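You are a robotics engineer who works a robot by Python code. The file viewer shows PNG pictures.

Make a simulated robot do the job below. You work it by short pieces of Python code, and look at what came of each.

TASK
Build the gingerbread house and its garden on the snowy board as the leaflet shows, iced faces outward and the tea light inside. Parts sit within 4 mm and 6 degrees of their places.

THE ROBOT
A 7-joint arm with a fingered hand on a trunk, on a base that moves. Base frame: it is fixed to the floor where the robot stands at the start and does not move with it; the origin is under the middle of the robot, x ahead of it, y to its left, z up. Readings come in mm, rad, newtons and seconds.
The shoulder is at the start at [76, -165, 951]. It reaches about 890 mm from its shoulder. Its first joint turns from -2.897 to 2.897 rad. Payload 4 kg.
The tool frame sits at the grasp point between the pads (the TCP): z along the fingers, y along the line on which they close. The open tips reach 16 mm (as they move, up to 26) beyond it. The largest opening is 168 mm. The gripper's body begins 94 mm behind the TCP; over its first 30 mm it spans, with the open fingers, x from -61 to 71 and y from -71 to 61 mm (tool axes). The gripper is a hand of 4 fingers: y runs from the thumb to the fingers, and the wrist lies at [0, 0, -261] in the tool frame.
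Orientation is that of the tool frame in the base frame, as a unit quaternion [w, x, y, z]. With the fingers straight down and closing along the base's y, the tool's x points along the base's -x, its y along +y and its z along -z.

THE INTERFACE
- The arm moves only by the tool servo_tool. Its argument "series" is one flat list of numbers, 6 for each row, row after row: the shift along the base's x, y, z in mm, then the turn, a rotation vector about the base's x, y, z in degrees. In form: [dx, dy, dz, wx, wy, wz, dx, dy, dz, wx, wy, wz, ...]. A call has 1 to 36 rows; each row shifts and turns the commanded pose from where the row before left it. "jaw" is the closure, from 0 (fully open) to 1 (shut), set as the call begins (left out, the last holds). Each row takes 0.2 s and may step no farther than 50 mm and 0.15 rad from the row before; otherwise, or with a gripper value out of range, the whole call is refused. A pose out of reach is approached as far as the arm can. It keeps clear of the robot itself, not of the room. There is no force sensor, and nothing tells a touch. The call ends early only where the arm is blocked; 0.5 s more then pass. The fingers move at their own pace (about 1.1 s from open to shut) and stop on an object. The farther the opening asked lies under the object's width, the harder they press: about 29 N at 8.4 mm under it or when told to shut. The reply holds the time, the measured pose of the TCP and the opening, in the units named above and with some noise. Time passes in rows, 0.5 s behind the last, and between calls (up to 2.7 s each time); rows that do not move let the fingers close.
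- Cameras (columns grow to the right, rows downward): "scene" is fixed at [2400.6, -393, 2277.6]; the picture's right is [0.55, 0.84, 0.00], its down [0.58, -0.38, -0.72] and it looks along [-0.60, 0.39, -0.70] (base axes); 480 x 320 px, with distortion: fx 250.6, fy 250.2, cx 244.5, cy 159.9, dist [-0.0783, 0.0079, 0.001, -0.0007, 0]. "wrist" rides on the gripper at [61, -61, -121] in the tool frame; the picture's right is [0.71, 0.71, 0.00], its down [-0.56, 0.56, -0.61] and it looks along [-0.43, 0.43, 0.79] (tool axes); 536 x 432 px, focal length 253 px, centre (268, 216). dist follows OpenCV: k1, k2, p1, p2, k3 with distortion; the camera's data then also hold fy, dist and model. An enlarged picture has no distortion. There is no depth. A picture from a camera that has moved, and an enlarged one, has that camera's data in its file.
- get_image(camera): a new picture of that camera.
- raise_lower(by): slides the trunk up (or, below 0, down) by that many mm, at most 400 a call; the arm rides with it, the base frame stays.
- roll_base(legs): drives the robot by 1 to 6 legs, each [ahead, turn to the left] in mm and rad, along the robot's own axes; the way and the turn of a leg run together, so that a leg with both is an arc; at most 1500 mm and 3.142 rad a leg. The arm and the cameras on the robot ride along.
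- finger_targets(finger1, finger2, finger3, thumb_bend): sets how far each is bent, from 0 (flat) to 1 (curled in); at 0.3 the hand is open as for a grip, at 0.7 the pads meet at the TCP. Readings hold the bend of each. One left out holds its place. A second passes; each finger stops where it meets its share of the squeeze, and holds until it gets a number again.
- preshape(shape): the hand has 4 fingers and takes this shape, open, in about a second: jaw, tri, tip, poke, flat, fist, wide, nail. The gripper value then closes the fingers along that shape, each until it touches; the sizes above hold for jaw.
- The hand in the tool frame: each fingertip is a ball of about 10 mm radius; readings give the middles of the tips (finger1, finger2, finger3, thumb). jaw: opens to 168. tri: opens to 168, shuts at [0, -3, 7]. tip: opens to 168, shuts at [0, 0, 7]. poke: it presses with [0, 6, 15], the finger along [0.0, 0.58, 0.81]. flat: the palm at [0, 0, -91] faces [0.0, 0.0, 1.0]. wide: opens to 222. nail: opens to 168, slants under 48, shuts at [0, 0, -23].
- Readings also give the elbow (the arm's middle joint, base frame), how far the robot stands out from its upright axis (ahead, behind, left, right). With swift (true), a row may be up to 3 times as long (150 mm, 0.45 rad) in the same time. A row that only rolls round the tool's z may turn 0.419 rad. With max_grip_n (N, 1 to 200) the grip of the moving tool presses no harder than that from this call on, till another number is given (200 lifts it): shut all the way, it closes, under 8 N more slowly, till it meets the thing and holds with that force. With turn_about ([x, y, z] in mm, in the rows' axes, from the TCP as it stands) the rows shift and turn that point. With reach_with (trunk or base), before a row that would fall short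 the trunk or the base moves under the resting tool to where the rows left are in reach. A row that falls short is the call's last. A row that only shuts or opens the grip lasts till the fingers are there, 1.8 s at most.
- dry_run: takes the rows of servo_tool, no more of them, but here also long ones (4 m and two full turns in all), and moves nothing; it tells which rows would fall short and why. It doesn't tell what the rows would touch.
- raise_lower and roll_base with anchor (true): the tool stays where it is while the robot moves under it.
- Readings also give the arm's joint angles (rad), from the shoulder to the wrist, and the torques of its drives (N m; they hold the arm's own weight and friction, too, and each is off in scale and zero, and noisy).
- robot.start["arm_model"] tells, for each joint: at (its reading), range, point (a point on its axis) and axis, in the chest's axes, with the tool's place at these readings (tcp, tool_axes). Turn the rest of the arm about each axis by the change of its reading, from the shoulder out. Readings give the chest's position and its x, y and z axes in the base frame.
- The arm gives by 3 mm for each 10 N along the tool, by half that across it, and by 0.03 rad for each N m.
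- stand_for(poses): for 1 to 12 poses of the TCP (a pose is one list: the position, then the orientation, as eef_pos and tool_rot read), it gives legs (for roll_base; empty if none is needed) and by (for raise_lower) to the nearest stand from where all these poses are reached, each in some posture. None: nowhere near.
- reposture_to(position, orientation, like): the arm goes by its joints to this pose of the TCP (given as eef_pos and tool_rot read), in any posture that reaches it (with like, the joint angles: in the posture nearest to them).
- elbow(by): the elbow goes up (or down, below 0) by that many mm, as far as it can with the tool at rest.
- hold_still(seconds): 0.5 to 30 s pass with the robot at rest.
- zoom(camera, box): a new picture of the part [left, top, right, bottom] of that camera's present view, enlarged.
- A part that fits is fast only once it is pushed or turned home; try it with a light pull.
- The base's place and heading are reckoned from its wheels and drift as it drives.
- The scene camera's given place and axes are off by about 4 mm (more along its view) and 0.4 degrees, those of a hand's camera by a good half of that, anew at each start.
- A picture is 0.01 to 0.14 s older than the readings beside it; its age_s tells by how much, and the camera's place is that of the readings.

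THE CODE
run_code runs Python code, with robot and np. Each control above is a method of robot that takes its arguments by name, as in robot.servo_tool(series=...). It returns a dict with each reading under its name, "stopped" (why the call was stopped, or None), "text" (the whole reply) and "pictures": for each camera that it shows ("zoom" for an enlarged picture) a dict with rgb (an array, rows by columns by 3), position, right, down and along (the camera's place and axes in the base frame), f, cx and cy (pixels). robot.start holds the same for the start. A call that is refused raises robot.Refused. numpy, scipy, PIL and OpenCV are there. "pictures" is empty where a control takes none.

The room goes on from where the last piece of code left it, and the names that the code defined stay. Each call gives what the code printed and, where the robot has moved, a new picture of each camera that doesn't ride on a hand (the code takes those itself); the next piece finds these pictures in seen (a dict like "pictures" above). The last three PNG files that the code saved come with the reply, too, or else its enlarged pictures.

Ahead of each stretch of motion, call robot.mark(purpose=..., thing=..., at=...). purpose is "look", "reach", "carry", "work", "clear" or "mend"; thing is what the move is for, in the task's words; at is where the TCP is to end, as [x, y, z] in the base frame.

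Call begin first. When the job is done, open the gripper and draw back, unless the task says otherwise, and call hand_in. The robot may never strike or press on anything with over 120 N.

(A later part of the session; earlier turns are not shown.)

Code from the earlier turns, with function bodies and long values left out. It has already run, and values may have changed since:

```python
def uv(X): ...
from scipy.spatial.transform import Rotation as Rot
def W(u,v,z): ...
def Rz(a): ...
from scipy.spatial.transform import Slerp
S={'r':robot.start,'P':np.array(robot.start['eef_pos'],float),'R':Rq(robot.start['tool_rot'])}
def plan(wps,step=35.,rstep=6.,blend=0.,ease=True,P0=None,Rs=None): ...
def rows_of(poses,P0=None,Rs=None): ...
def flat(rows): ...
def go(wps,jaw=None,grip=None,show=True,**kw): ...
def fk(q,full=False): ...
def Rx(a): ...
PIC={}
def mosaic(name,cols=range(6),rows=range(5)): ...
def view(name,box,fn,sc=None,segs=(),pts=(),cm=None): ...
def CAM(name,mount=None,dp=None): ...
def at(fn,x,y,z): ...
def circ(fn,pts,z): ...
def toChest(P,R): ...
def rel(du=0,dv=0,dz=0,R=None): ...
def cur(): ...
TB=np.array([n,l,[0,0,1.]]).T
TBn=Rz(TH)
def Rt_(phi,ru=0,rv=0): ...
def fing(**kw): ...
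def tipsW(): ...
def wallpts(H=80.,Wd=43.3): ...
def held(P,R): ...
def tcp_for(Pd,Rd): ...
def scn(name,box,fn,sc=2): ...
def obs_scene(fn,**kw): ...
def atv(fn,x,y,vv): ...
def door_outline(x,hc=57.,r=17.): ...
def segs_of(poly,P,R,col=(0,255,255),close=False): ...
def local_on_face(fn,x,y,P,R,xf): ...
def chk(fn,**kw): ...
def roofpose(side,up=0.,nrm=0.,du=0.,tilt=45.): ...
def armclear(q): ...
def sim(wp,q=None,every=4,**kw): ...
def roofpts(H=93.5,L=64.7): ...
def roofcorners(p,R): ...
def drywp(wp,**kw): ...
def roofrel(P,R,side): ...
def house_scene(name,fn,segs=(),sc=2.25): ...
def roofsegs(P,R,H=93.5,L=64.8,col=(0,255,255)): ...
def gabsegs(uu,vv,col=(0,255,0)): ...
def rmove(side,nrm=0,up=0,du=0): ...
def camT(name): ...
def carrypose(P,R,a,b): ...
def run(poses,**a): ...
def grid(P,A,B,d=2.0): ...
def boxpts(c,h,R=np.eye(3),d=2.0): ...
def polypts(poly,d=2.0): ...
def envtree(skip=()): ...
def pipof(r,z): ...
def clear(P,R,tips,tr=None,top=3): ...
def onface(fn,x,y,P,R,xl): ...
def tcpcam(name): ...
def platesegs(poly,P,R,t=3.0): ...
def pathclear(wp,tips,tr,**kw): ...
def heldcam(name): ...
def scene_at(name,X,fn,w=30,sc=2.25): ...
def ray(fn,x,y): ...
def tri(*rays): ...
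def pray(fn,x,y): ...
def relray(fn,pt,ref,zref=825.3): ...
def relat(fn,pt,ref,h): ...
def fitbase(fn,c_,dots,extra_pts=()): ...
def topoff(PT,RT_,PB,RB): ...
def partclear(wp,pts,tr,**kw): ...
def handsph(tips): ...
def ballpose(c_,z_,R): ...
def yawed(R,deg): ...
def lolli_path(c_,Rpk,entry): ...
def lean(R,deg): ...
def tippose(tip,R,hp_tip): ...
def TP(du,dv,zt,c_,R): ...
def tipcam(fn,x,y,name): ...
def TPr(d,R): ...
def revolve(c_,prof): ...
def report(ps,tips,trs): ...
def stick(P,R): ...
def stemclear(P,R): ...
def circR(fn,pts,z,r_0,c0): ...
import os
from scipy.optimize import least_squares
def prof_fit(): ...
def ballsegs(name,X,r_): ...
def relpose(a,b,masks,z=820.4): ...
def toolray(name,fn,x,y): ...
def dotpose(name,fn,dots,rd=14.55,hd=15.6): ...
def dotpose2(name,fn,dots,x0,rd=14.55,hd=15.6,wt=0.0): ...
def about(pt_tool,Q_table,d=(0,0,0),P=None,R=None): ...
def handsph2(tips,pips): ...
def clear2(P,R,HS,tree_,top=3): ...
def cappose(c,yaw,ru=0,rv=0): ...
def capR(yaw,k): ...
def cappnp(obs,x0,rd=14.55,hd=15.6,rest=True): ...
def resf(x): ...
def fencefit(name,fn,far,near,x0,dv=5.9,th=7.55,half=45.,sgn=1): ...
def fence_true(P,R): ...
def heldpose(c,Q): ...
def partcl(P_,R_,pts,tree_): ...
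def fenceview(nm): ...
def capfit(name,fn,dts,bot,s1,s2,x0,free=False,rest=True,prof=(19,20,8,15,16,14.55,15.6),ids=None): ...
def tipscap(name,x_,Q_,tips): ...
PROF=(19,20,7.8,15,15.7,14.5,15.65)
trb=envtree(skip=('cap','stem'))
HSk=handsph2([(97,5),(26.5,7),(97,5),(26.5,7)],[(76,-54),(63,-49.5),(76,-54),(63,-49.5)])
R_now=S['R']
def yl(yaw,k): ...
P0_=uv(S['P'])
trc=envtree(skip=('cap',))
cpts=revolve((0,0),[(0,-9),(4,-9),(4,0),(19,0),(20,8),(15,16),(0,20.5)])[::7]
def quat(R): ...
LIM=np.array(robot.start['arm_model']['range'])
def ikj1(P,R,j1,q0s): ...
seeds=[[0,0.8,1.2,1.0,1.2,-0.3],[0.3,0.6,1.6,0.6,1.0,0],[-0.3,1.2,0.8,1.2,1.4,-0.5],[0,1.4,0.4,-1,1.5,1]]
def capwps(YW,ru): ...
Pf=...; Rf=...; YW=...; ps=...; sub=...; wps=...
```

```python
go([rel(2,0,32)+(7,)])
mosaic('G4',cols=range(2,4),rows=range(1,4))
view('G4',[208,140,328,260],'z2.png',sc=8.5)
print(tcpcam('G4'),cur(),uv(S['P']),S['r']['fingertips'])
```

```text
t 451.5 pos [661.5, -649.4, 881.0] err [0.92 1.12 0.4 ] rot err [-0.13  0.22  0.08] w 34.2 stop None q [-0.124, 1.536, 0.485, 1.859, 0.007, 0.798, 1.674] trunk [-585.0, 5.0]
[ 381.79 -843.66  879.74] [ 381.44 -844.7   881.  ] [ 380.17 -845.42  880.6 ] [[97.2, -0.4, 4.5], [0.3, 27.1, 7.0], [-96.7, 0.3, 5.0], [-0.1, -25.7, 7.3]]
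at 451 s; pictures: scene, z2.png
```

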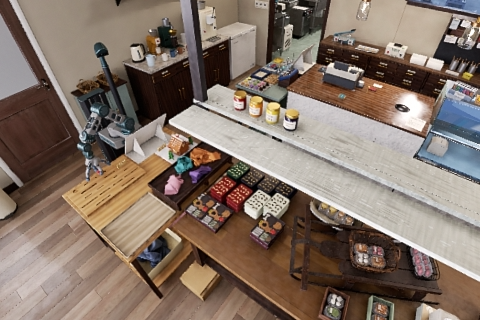

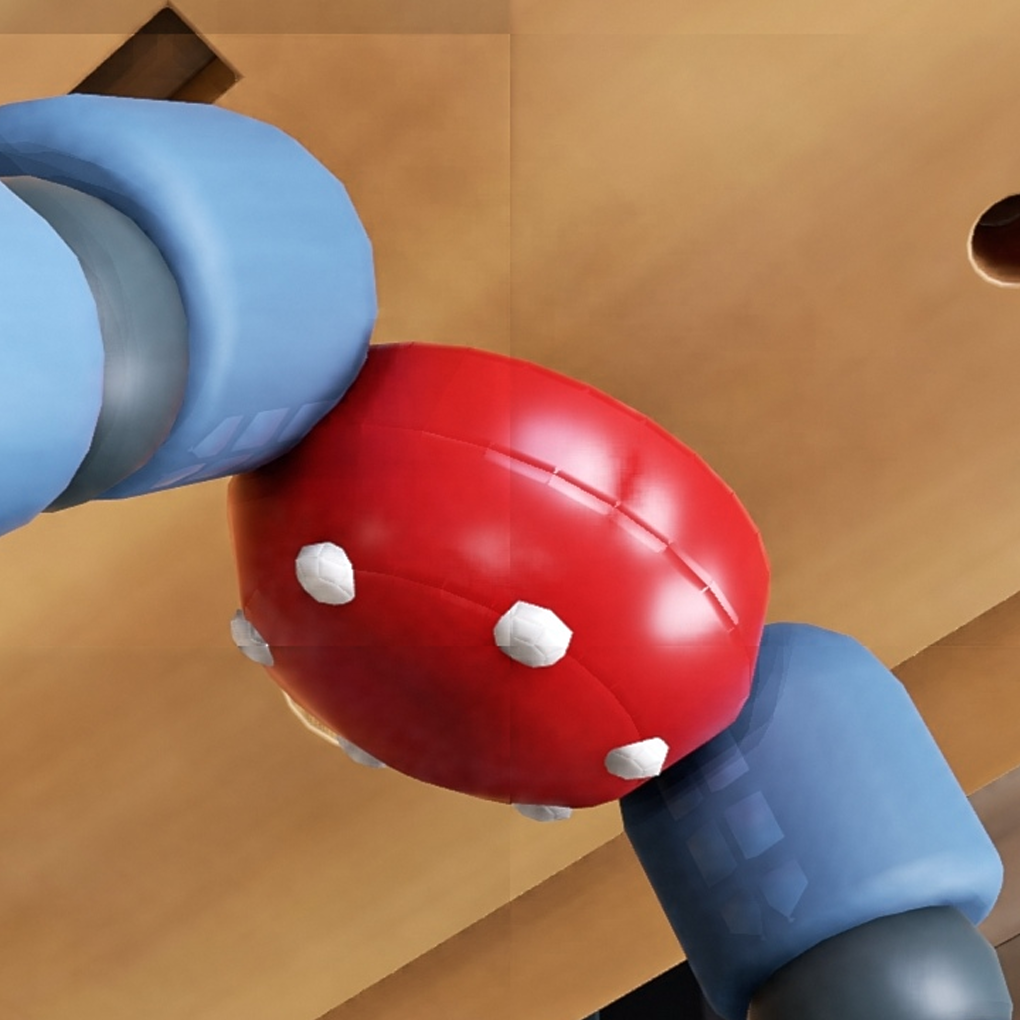

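```python
Pf,Rf,wps=capwps(177,4)
wps=[(W(400,-842,898),wps[0][1],18)]+wps[1:-1]+[(TB@(Pf+[0,0,32]),Rf,16)]
wps[0]=(wps[0][0],Rz(10)@R_now,18)
ps=plan(wps,rstep=7.9,blend=1.3); print(len(ps),min(clear2(uv(P_),R_,HSk,trc,1)[0] for P_,R_ in ps),min(partcl(uv(P_),R_,cpts,trc) for P_,R_ in ps))
print(max(np.degrees(Rot.from_matrix(b[1]@a[1].T).magnitude()) for a,b in zip(ps[:-1],ps[1:])), max(np.linalg.norm(b[0]-a[0]) for a,b in zip(ps[:-1],ps[1:])))
sub=ps[1::2]+[ps[-1],(TB@Pf,Rf)]
print(robot.dry_run(series=flat(rows_of(sub)))['text'].split('\n')[0][:200])
print([uv(p[0]).round() for p in ps[-8:]])
q_=sim(wps,rstep=7.9,blend=1.3,every=3)
```

```text
39 (13.0, 'f3 dist 0.1', 'roof1') (22.8, 'roof1')
7.790204102417825 41.41627497487925
every row is in reach
[array([ 579., -172.,  991.]), array([ 582., -155.,  973.]), array([ 585., -146.,  952.]), array([ 588., -144.,  930.]), array([ 590., -143.,  911.]), array([ 591., -142.,  896.]), array([ 591., -142.,  888.]), array([ 591., -142.,  884.])]
0 [ 383.01 -844.89  883.1 ] [-0.12  1.54  0.48  1.86 -0.    0.8   1.65] 0.0 leaflet 148
3 [ 418.49 -837.17  904.94] [-0.15  1.47  0.45  1.82 -0.    0.87  1.45] 0.0 leaflet 148
6 [ 468.79 -820.8   922.86] [-0.18  1.37  0.43  1.77 -0.    0.94  1.18] 0.0 leaflet 149
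9 [ 515.39 -781.25  929.14] [-0.25  1.29  0.41  1.78 -0.    0.95  0.91] 0.0 leaflet 152
12 [ 560.96 -737.28  933.33] [-0.31  1.2   0.41  1.77 -0.    0.96  0.66] 0.0 leaflet 153
15 [ 582.25 -680.66  938.67] [-0.4   1.16  0.35  1.84  0.01  0.95  0.37] 0.0 leaflet 158
18 [ 586.35 -615.09  944.82] [-0.5   1.13  0.26  1.94  0.02  0.94  0.09] 0.0 leaflet 133
21 [ 586.22 -537.67  957.04] [-0.63  1.07  0.16  2.03  0.04  0.95 -0.13] 0.0 leaflet 125
24 [ 573.27 -422.61  988.13] [-0.84  0.95  0.05  2.06  0.12  1.03 -0.15] 0.0 leaflet 113
27 [ 567.29 -306.14 1014.2 ] [-1.03  0.75  0.11  1.9   0.32  1.15 -0.01] 0.0 leaflet 114
30 [ 574.06 -199.53 1005.05] [-1.09  0.46  0.38  1.59  0.65  1.24  0.03] 0.0 leaflet 116
33 [ 585.42 -146.26  952.01] [-1.    0.16  0.72  1.3   0.96  1.26 -0.06] 0.0 leaflet 128
36 [ 590.67 -142.3   896.  ] [-0.94  0.04  0.91  1.22  0.97  1.22  0.01] 0.0 leaflet 134
end [ 591.38 -142.3   884.32] [-0.94  0.04  0.94  1.21  0.96  1.2   0.02] 0.0 127
at 451 s; pictures: scene
```

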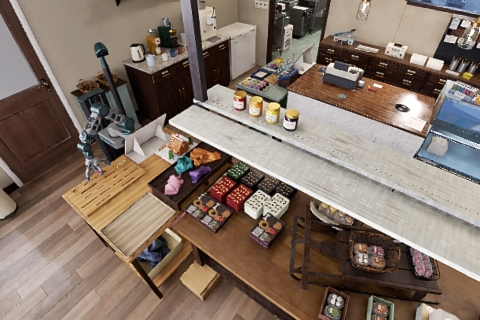

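```python
wp1=wps[:-2]+[(TB@(Pf+[-2,0,62]),wps[-2][1],26)]
ps=plan(wp1,rstep=7.95,blend=1.0); print(len(ps),min(clear2(uv(P_),R_,HSk,trc,1)[0] for P_,R_ in ps))
assert len(ps)<=36
robot.mark(purpose='carry',thing='mushroom cap',at=list(map(float,TB@Pf)))
run(ps)
mosaic('G5',cols=range(1,5),rows=range(0,4))
view('G5',[0,0,536,432],'z1.png',sc=2)
view('G5',[208,100,328,260],'z2.png',sc=6.5)
print(tcpcam('G5'),cur(),uv(S['P']),S['r']['fingertips'])
```

```text
36 (15.5, 'f3 dist 0.1', 'roof1')
t 459.1 pos [599.8, 83.1, 913.0] err [-1.22  2.34 -1.32] rot err [ 0.44  0.27 -0.  ] w 34.1 stop None q [-0.983, 0.112, 0.85, 1.241, 0.963, 1.229, -0.021] trunk [-585.0, 5.0]
[ 589.18 -141.04  912.84] [ 589.1  -139.68  913.  ] [ 589.38 -142.3   914.32] [[97.2, -0.4, 4.5], [0.2, 27.1, 6.0], [-96.7, 0.3, 5.0], [0.1, -24.4, 7.4]]
at 459 s; pictures: scene, z1.png, z2.png
```

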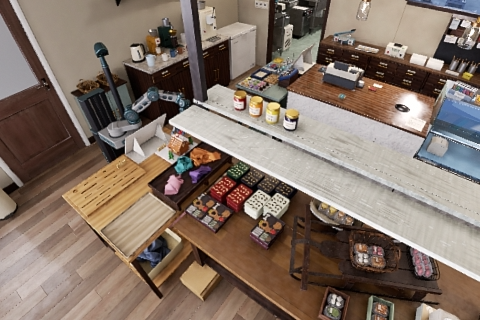

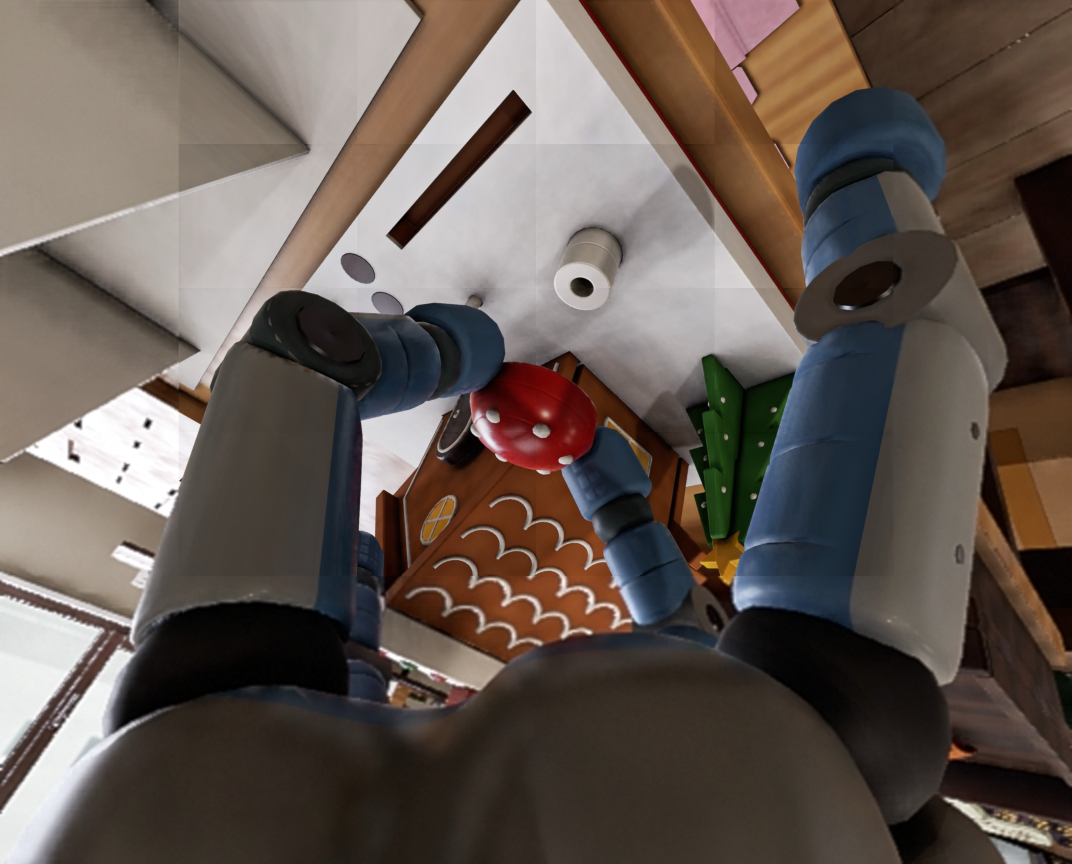

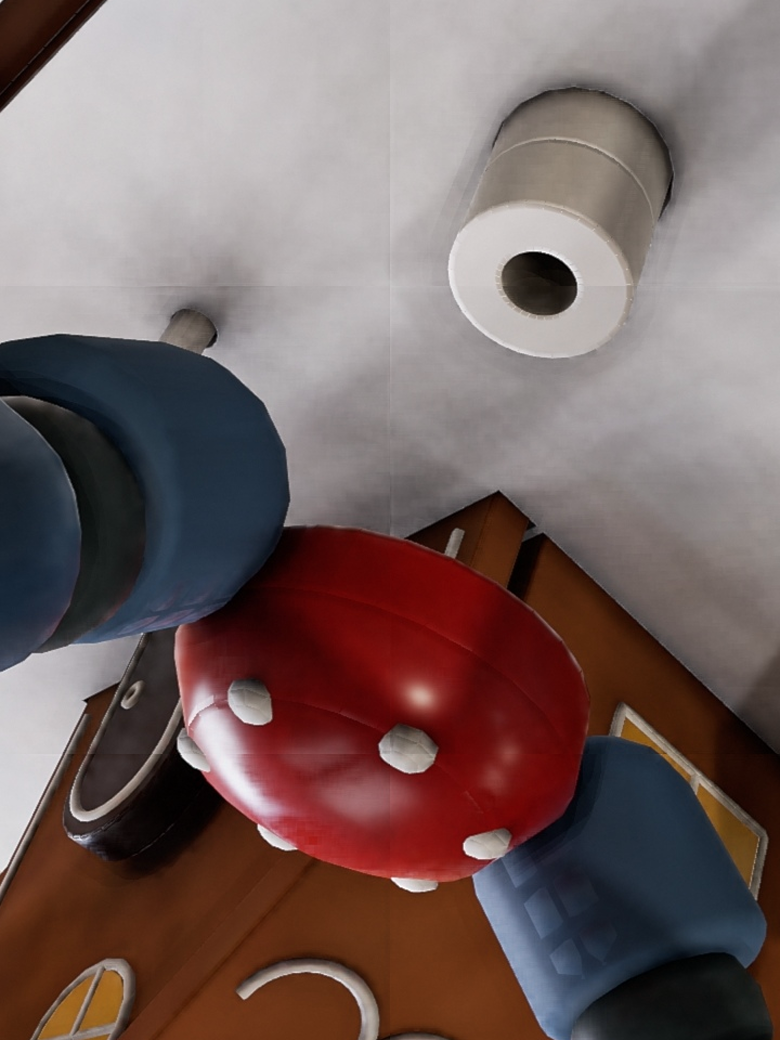

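```python
view('G5',[208,140,328,260],'z2.png',sc=8.5)
view('G5',[268,105,322,162],'z3.png',sc=16)
```

```text
at 459 s; pictures: z2.png, z3.png
```

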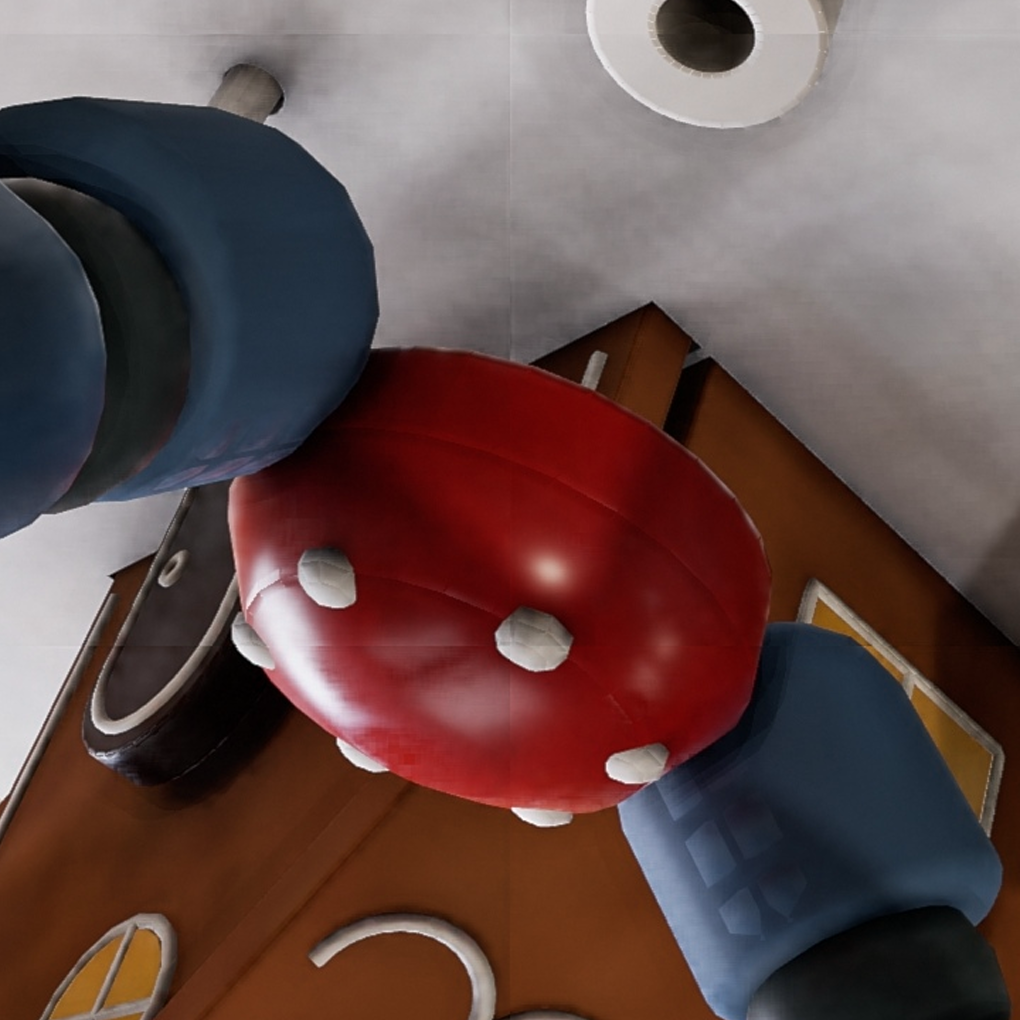

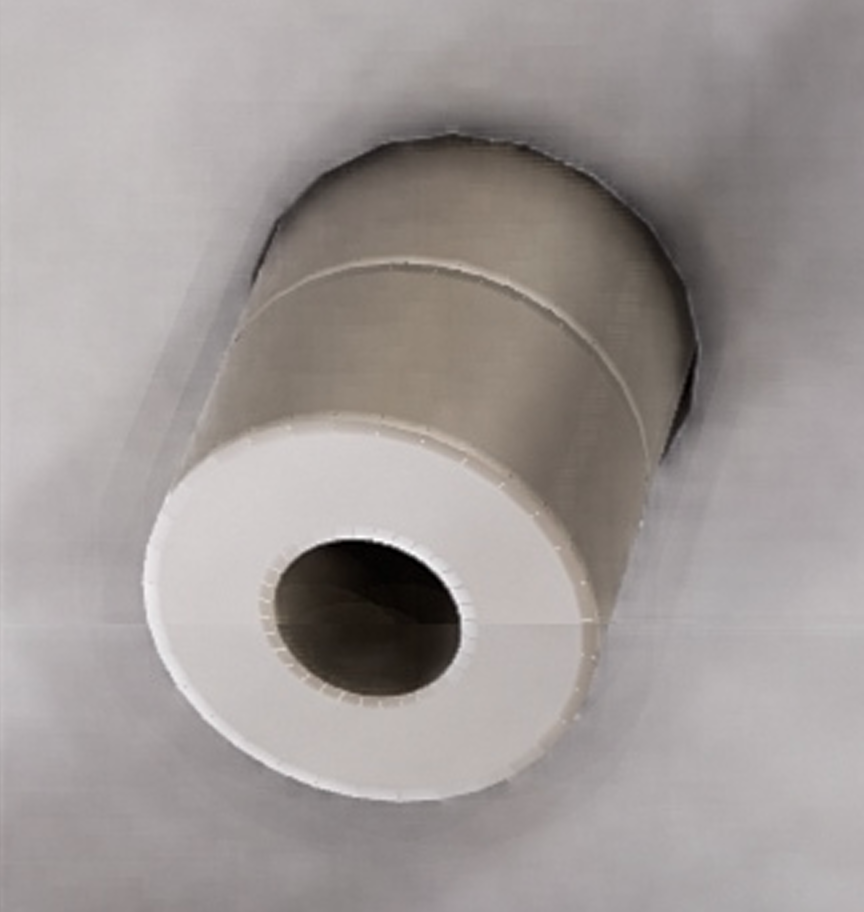

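```python
bore=[(275,606),(290,565),(350,539),(410,552),(450,590),(461,630),(440,678),(385,695),(320,674)]
outer=[(143,580),(165,505),(175,690),(250,760),(330,792),(410,801),(500,783),(570,730)]
hole=[(254,280),(280,218),(330,172),(390,141),(455,133),(530,146),(600,184),(655,235),(690,295),(699,350),(690,412)]
print('board hole',circ('z3.png',hole,825.3))
for z in (844.5,845.5,846.5): print(z,'bore',circ('z3.png',bore,z-0.3),'outer',circ('z3.png',outer,z-0.3))
bot5=[(385,348),(412,346),(470,350),(530,366),(600,396),(660,431),(715,477),(752,523)]
s15=[(350,427),(420,433),(488,455),(554,479),(617,511),(668,551),(708,592),(737,630)]
s25=[(367,576),(422,586),(482,611),(591,680),(631,720)]
dts5=[(327,577),(534,638),(638,763),None,None,(253,640)]
Ph_,Rh_=heldcam('G5'); rv_=Rot.align_vectors([Rh_[:,2]],[[0,0,1]])[0].as_rotvec(degrees=True)
best=None
x5,Q5=capfit('G5','z2.png',dts5,bot5,s15,s25,[*Ph_,rv_[0],rv_[1],-0.22+np.pi],prof=PROF,rest=False)
Rt=TBn.T@PIC['G5']['Rt']; print('in-hand now',Rt.T@(x5[:3]-tcpcam('G5')),Rt.T@Q5[:,2],'before',S['hp'],S['hR'][:,2])
print('peg tip',x5[:3]-9*Q5[:,2])
print('FL corners',at('z1.png',513,90,825.3),at('z1.png',532,111,825.3),at('z1.png',387,237,825.3),at('z1.png',402,250,825.3))
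```

```text
board hole (array([ 591.9 , -144.17]), np.float64(22.781013901760762))
844.5 bore (array([ 592.98, -146.22]), np.float64(9.13892962820876)) outer (array([ 593.04, -146.45]), np.float64(22.299010104873524))
845.5 bore (array([ 592.53, -145.48]), np.float64(9.079375764641524)) outer (array([ 592.59, -145.72]), np.float64(22.153698535743214))
846.5 bore (array([ 592.08, -144.75]), np.float64(9.019821901081464)) outer (array([ 592.14, -144.98]), np.float64(22.00838696662683))
base [ 589.78 -141.65  906.41] tilt 6.7 az -91.1 spin 2.87 [] res 0.2
in-hand now [2.06 0.5  6.13] [-0.51  0.01 -0.86] before [ 1.95 -0.01  6.66] [-0.51  0.02 -0.86]
peg tip [ 589.8  -140.61  897.47]
FL corners [ 531.06 -126.66  825.3 ] [ 539.39 -126.27  825.3 ] [ 531.07 -216.9   825.3 ] [ 539.23 -216.83  825.3 ]
at 459 s; pictures: none, as the robot has not moved
```

```python
S['hp']=Rt.T@(x5[:3]-tcpcam('G5'))+0.5*np.array([-0.4,0.42,0.82]); S['hR']=Rt.T@Q5
pegT=S['hp']-9*S['hR'][:,2]
Rt_f=TBn.T@Rf; off=tcpcam('G5')-uv(S['P'])
Pt_=np.array([592.55,-145.55,845.3+5])-Rt_f@pegT-off*[1,1,0.6]; print(Pt_,(Rt_f@S['hR'][:,2]).round(3),clear2(Pt_,Rf,HSk,trb,3))
go([(TB@(Pt_+[0,0.5,14]),Rf,13),(TB@Pt_,Rf,6)])
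mosaic('G6',cols=range(1,5),rows=range(0,4))
view('G6',[208,140,328,260],'z2.png',sc=8.5)
view('G6',[0,0,536,432],'z1.png',sc=2)
print(tcpcam('G6'),cur(),uv(S['P']),S['r']['fingertips'])
```

```text
[ 591.86 -146.17  866.83] [-0.01 -0.07  1.  ] [(12.9, 'f3 dist 0.3', 'roof1'), (17.0, 'f1 dist 0.0', 'table'), (18.3, 'f2 dist 1.0', 'baseL')]
t 460.7 pos [604.2, 81.0, 867.2] err [-0.33  2.98  0.37] rot err [0.24 0.07 0.11] w 34.1 stop None q [-1.007, 0.15, 0.951, 1.244, 0.862, 1.157, 0.093] trunk [-585.0, 5.0]
[ 592.76 -143.4   866.9 ] [ 592.44 -143.23  867.2 ] [ 591.66 -146.13  866.83] [[97.2, -0.4, 4.5], [0.2, 27.1, 6.0], [-96.7, 0.3, 5.0], [0.1, -24.4, 7.4]]
at 461 s; pictures: scene, z2.png, z1.png
```

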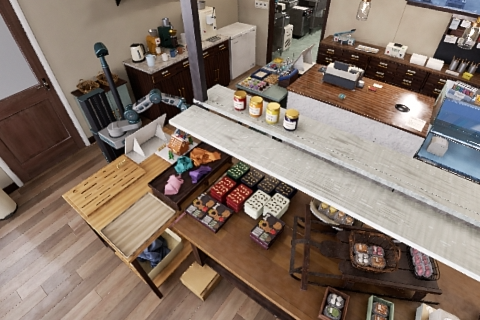

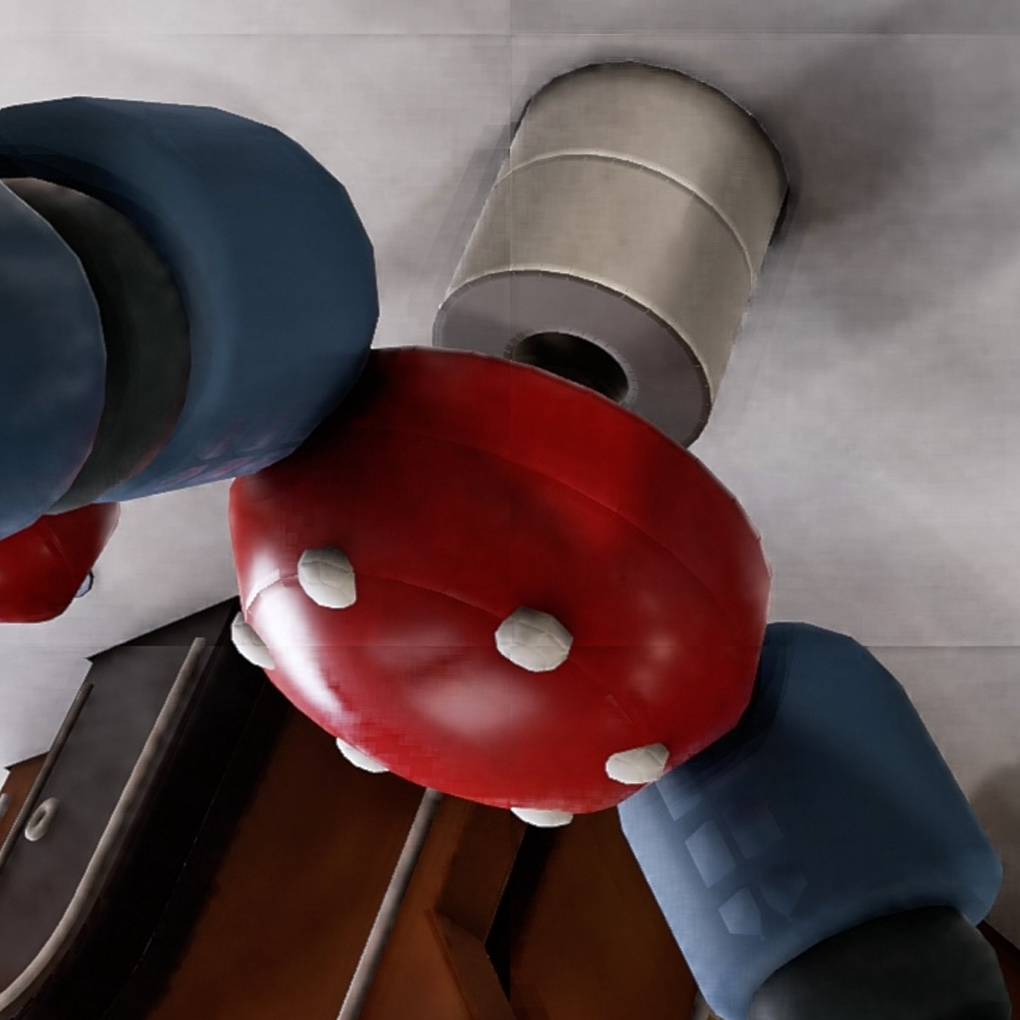

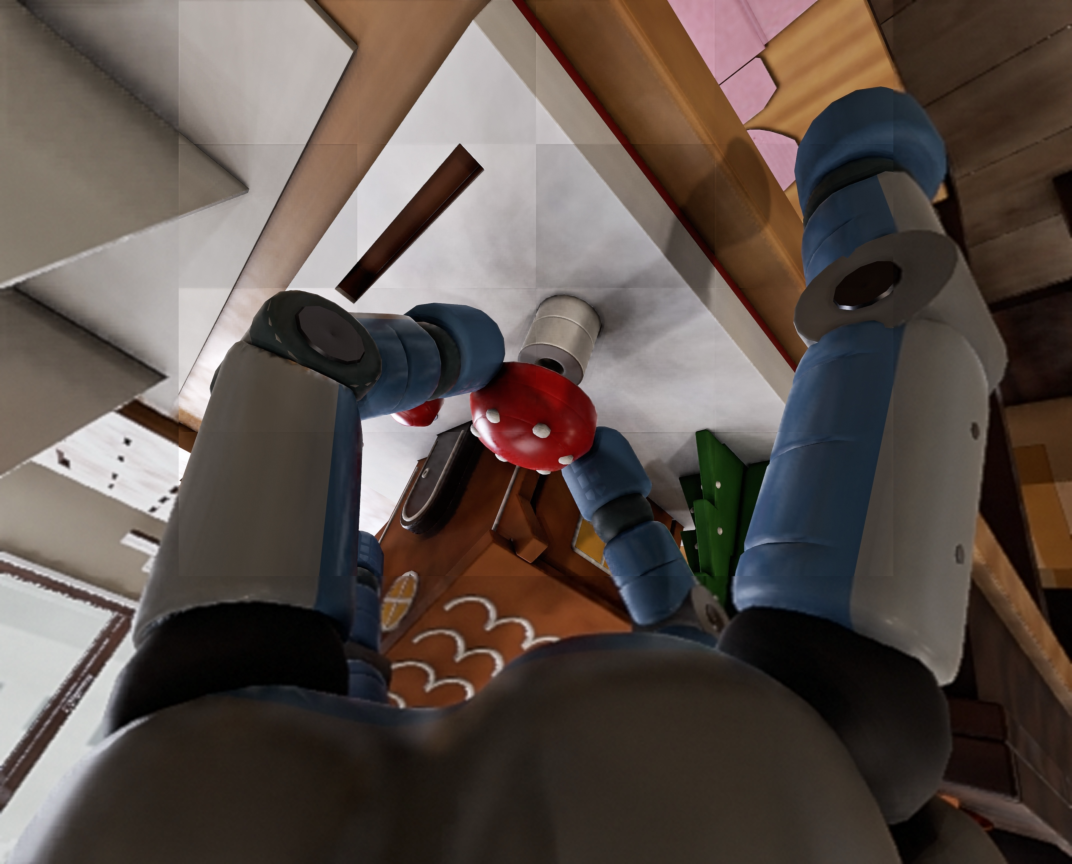

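```python
view('G6',[160,62,250,157],'z1.png',sc=10)
view('G5',[185,38,275,133],'z4.png',sc=10)
view('G6',[250,140,310,200],'z3.png',sc=16)
```

```text
at 461 s; pictures: z1.png, z4.png, z3.png
```

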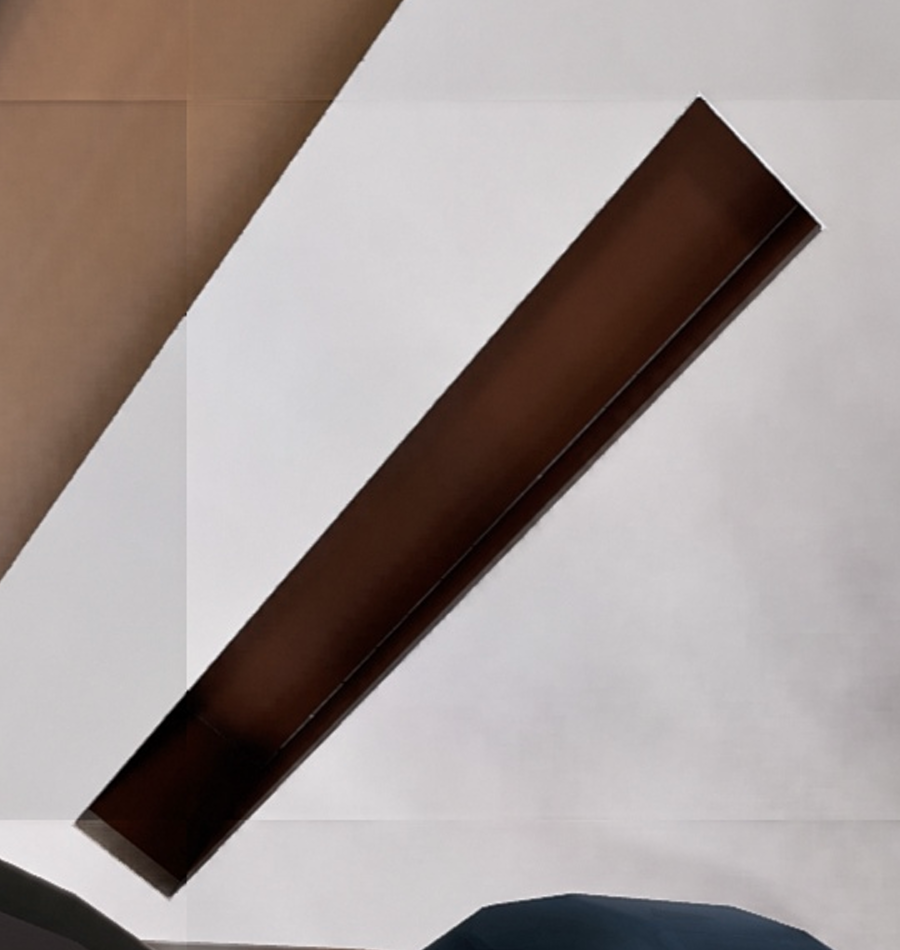

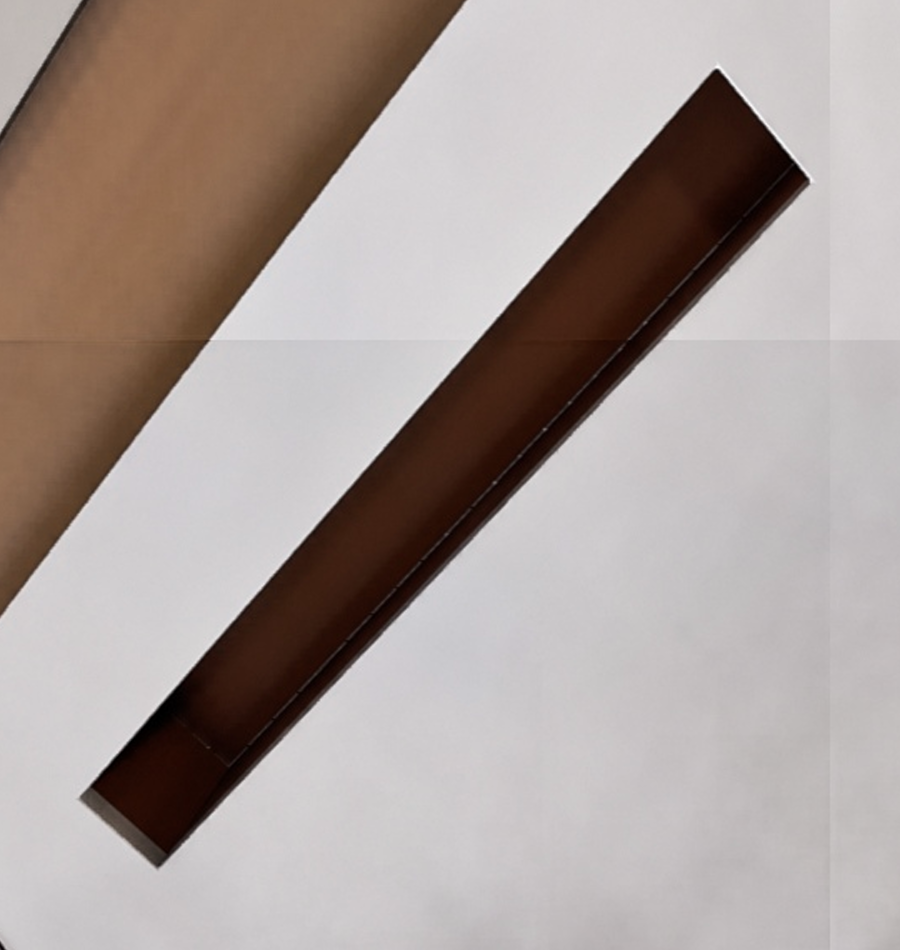

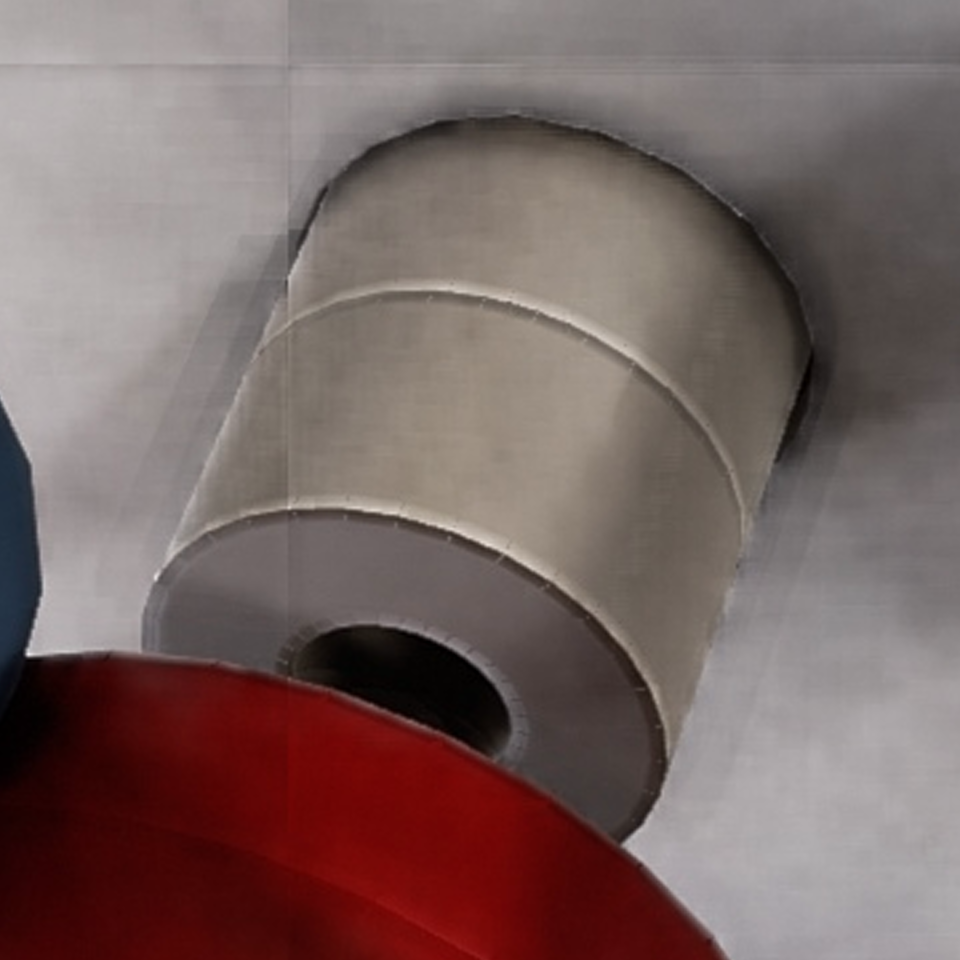

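```python
c6=[at('z1.png',*p,825.3) for p in ((699,96),(823,229),(75,825),(170,898))]; c5=[at('z4.png',*p,825.3) for p in ((717,67),(810,182),(80,797),(159,868))]
for cs_ in (c5,c6): print(np.round(cs_,2).tolist(),np.linalg.norm(cs_[0]-cs_[2]).round(2),np.linalg.norm(cs_[1]-cs_[3]).round(2),np.linalg.norm(cs_[0]-cs_[1]).round(2))
hole6=[(327,186),(360,155),(430,122),(510,114),(595,130),(680,167),(750,222),(795,285),(814,350),(803,420)]
bore6=[(293,668),(310,642),(360,624),(410,631),(460,658),(498,695),(511,730),(503,756)]
outer6=[(143,620),(155,580),(190,543),(250,514),(330,506),(410,517),(500,552),(580,602),(640,672),(668,750),(660,800),(625,840)]
print('hole',circ('z3.png',hole6,825.3))
for z in (844.3,845.3,846.3): print(z,'bore',circ('z3.png',bore6,z-0.3),'outer',circ('z3.png',outer6,z-0.3))
Ph_,Rh_=heldcam('G6'); print('cap',Ph_,Rh_[:,2].round(3),'peg tip',Ph_-9*Rh_[:,2],'cam',uv(CAM('G6')['position']))
```

```text
[[531.04, -126.42, 825.3], [539.68, -126.58, 825.3], [530.34, -216.54, 825.3], [539.06, -216.71, 825.3]] 90.12 90.13 8.64
[[531.19, -125.51, 825.3], [539.92, -125.62, 825.3], [530.58, -215.76, 825.3], [539.17, -215.74, 825.3]] 90.25 90.12 8.74
hole (array([ 592.  , -143.21]), np.float64(22.680231586669382))
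844.3 bore (array([ 593.91, -146.92]), np.float64(9.426260927821954)) outer (array([ 593.85, -146.78]), np.float64(22.531905512007548))
845.3 bore (array([ 593.26, -145.81]), np.float64(9.33468187353712)) outer (array([ 593.2 , -145.67]), np.float64(22.313001047708674))
846.3 bore (array([ 592.61, -144.7 ]), np.float64(9.24310281913702)) outer (array([ 592.55, -144.56]), np.float64(22.094096583441164))
cap [ 593.6  -144.63  860.24] [-0.01 -0.07  1.  ] peg tip [ 593.65 -143.96  851.26] cam [526.74 -32.75 946.93]
at 461 s; pictures: none, as the robot has not moved
```

```python
run([rel(-1.0,-0.1,-1.5),rel(-1.4,-0.1,-3.0)])
def stemview(nm):
    mosaic(nm,cols=range(1,4),rows=range(0,4))
    view(nm,[160,62,250,157],'z1.png',sc=10); view(nm,[208,140,328,260],'z2.png',sc=8.5); view(nm,[250,140,310,200],'z3.png',sc=16)
    print(tcpcam(nm),cur(),uv(S['P']),S['r']['fingertips'],S['r']['joint torques'])
stemview('G7')
```

```text
t 461.4 pos [603.6, 78.7, 864.7] err [0.34 1.28 0.87] rot err [0.24 0.07 0.11] w 34.1 stop None q [-1.019, 0.169, 0.948, 1.264, 0.834, 1.143, 0.117] trunk [-585.0, 5.0]
[ 589.86 -145.6   862.5 ] [ 591.04 -145.15  864.7 ] [ 590.26 -146.23  863.83] [[97.2, -0.4, 4.5], [0.2, 27.1, 6.0], [-96.7, 0.3, 5.0], [0.1, -24.4, 7.4]] [-0.53, 0.27, -17.1, -4.48, 0.62, 0.03, 0.11]
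at 461 s; pictures: scene, z1.png, z2.png, z3.png
```

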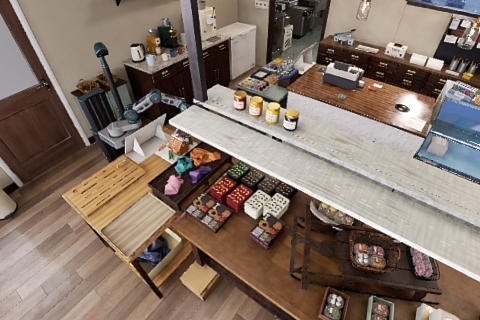

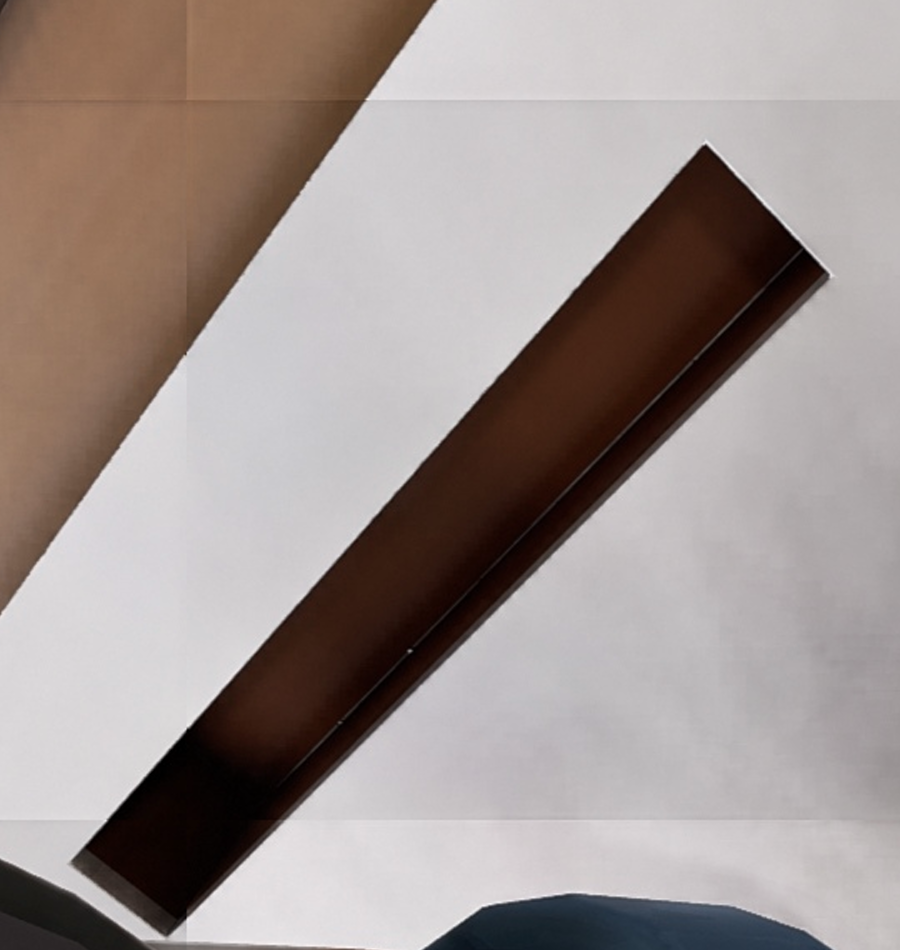

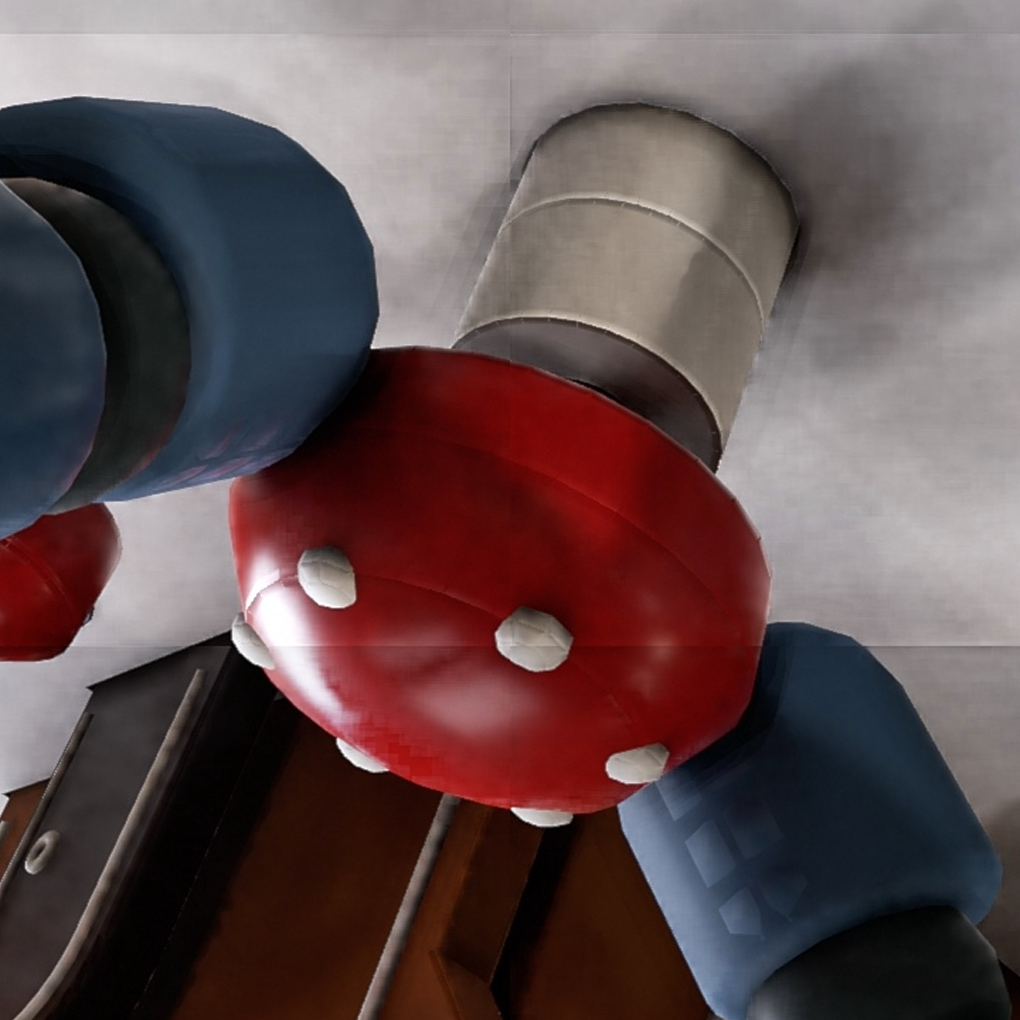

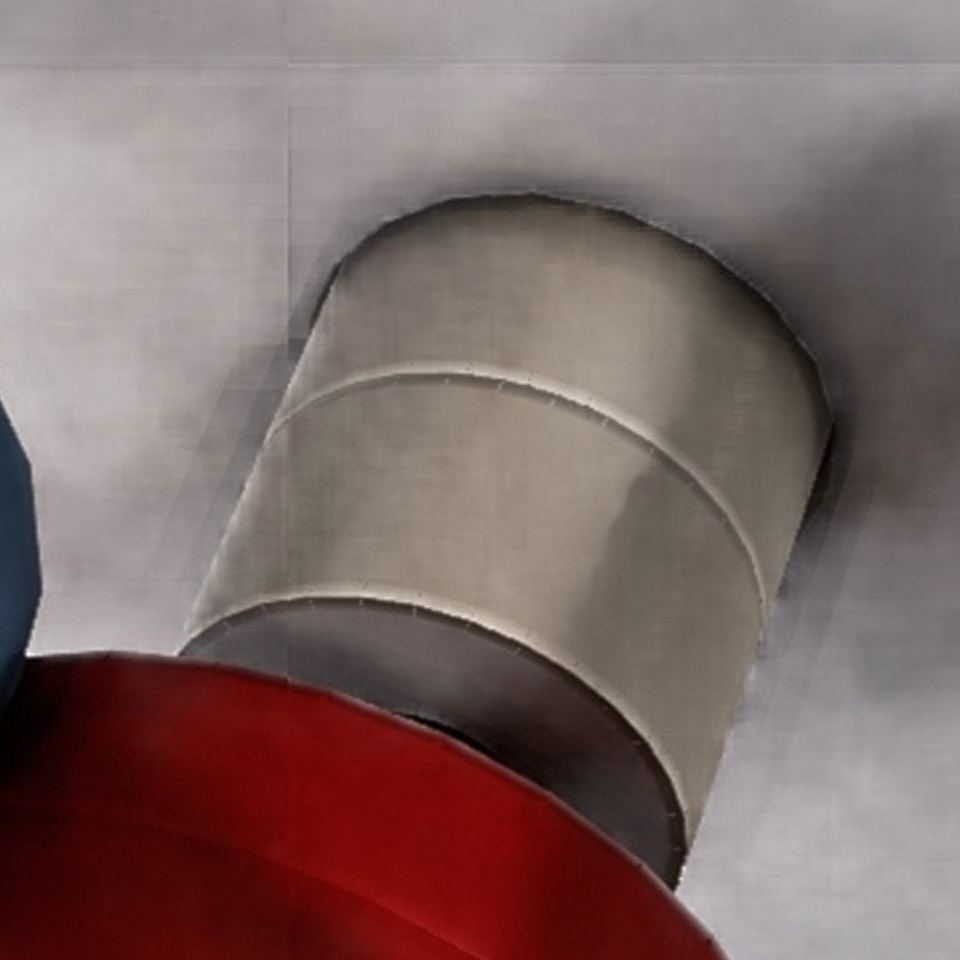

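```python
view('G6',[160,62,250,157],'y1.png',sc=10); view('G6',[250,140,310,200],'y3.png',sc=16); view('G6',[208,140,328,260],'y2.png',sc=8.5)
C6=uv(CAM('G6')['position'])
ref=[C6+1.006*(at(fn,*p,825.3)-C6) for fn,p in (('y1.png',(699,96)),('y1.png',(823,229)),('y1.png',(75,825)),('y1.png',(170,898)),('y3.png',(814,350)),('y3.png',(510,114)),('y2.png',(90,659)))]
for f_ in ('y1.png','y2.png','y3.png'): os.remove(f_)
bore_ref=np.array([592.35,-144.1,846.7]); peg6=np.array([593.65,-143.96,851.26])
def moved(nm,obs):
    rays=[pray(fn,*p) for fn,p in obs]; A=np.zeros((3,3)); b=np.zeros(3)
    for X,(o,d) in zip(ref,rays): M=np.eye(3)-np.outer(d,d); A+=M; b+=M@X
    C=np.linalg.solve(A,b); res=[round(float(np.linalg.norm(np.cross(X-C,d))),2) for X,(o,d) in zip(ref,rays)]
    Ph_,Rh_=heldcam(nm); peg=Ph_-9*Rh_[:,2]-uv(CAM(nm)['position'])+C
    print('camera moved',(C-C6).round(2),res,'peg - bore',(peg-bore_ref).round(2)); return peg-bore_ref
moved('G7',[('z1.png',(706,142)),('z1.png',(833,276)),('z1.png',(70,864)),('z1.png',(167,937)),('z3.png',(834,424)),('z3.png',(528,192)),('z2.png',(89,688))])
```

```text
camera moved [-1.27 -1.31 -3.43] [0.06, 0.14, 0.09, 0.02, 0.07, 0.13, 0.19] peg - bore [ 0.03 -1.17  1.12]
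at 461 s; pictures: none, as the robot has not moved
```

```python
print(S['r']['time'], uv(S['P']), list(PIC.keys())[-3:])
assert abs(S['r']['time']-461.4)<0.05
run([rel(0,1.0,0)])
stemview('G8')
```

```text
461.4 [ 590.26 -146.23  863.83] ['G5', 'G6', 'G7']
t 462.0 pos [603.4, 79.9, 863.1] err [ 0.5   1.55 -0.73] rot err [0.3  0.17 0.09] w 34.1 stop None q [-1.018, 0.168, 0.948, 1.262, 0.836, 1.145, 0.115] trunk [-585.0, 5.0]
[ 591.37 -144.61  862.56] [ 591.29 -143.96  863.1 ] [ 590.26 -145.23  863.83] [[97.2, -0.4, 4.5], [0.2, 27.1, 6.0], [-96.7, 0.3, 5.0], [0.1, -24.4, 7.4]] [0.04, -0.56, -16.65, -5.14, 0.79, 0.18, 0.08]
at 462 s; pictures: scene, z1.png, z2.png, z3.png
```

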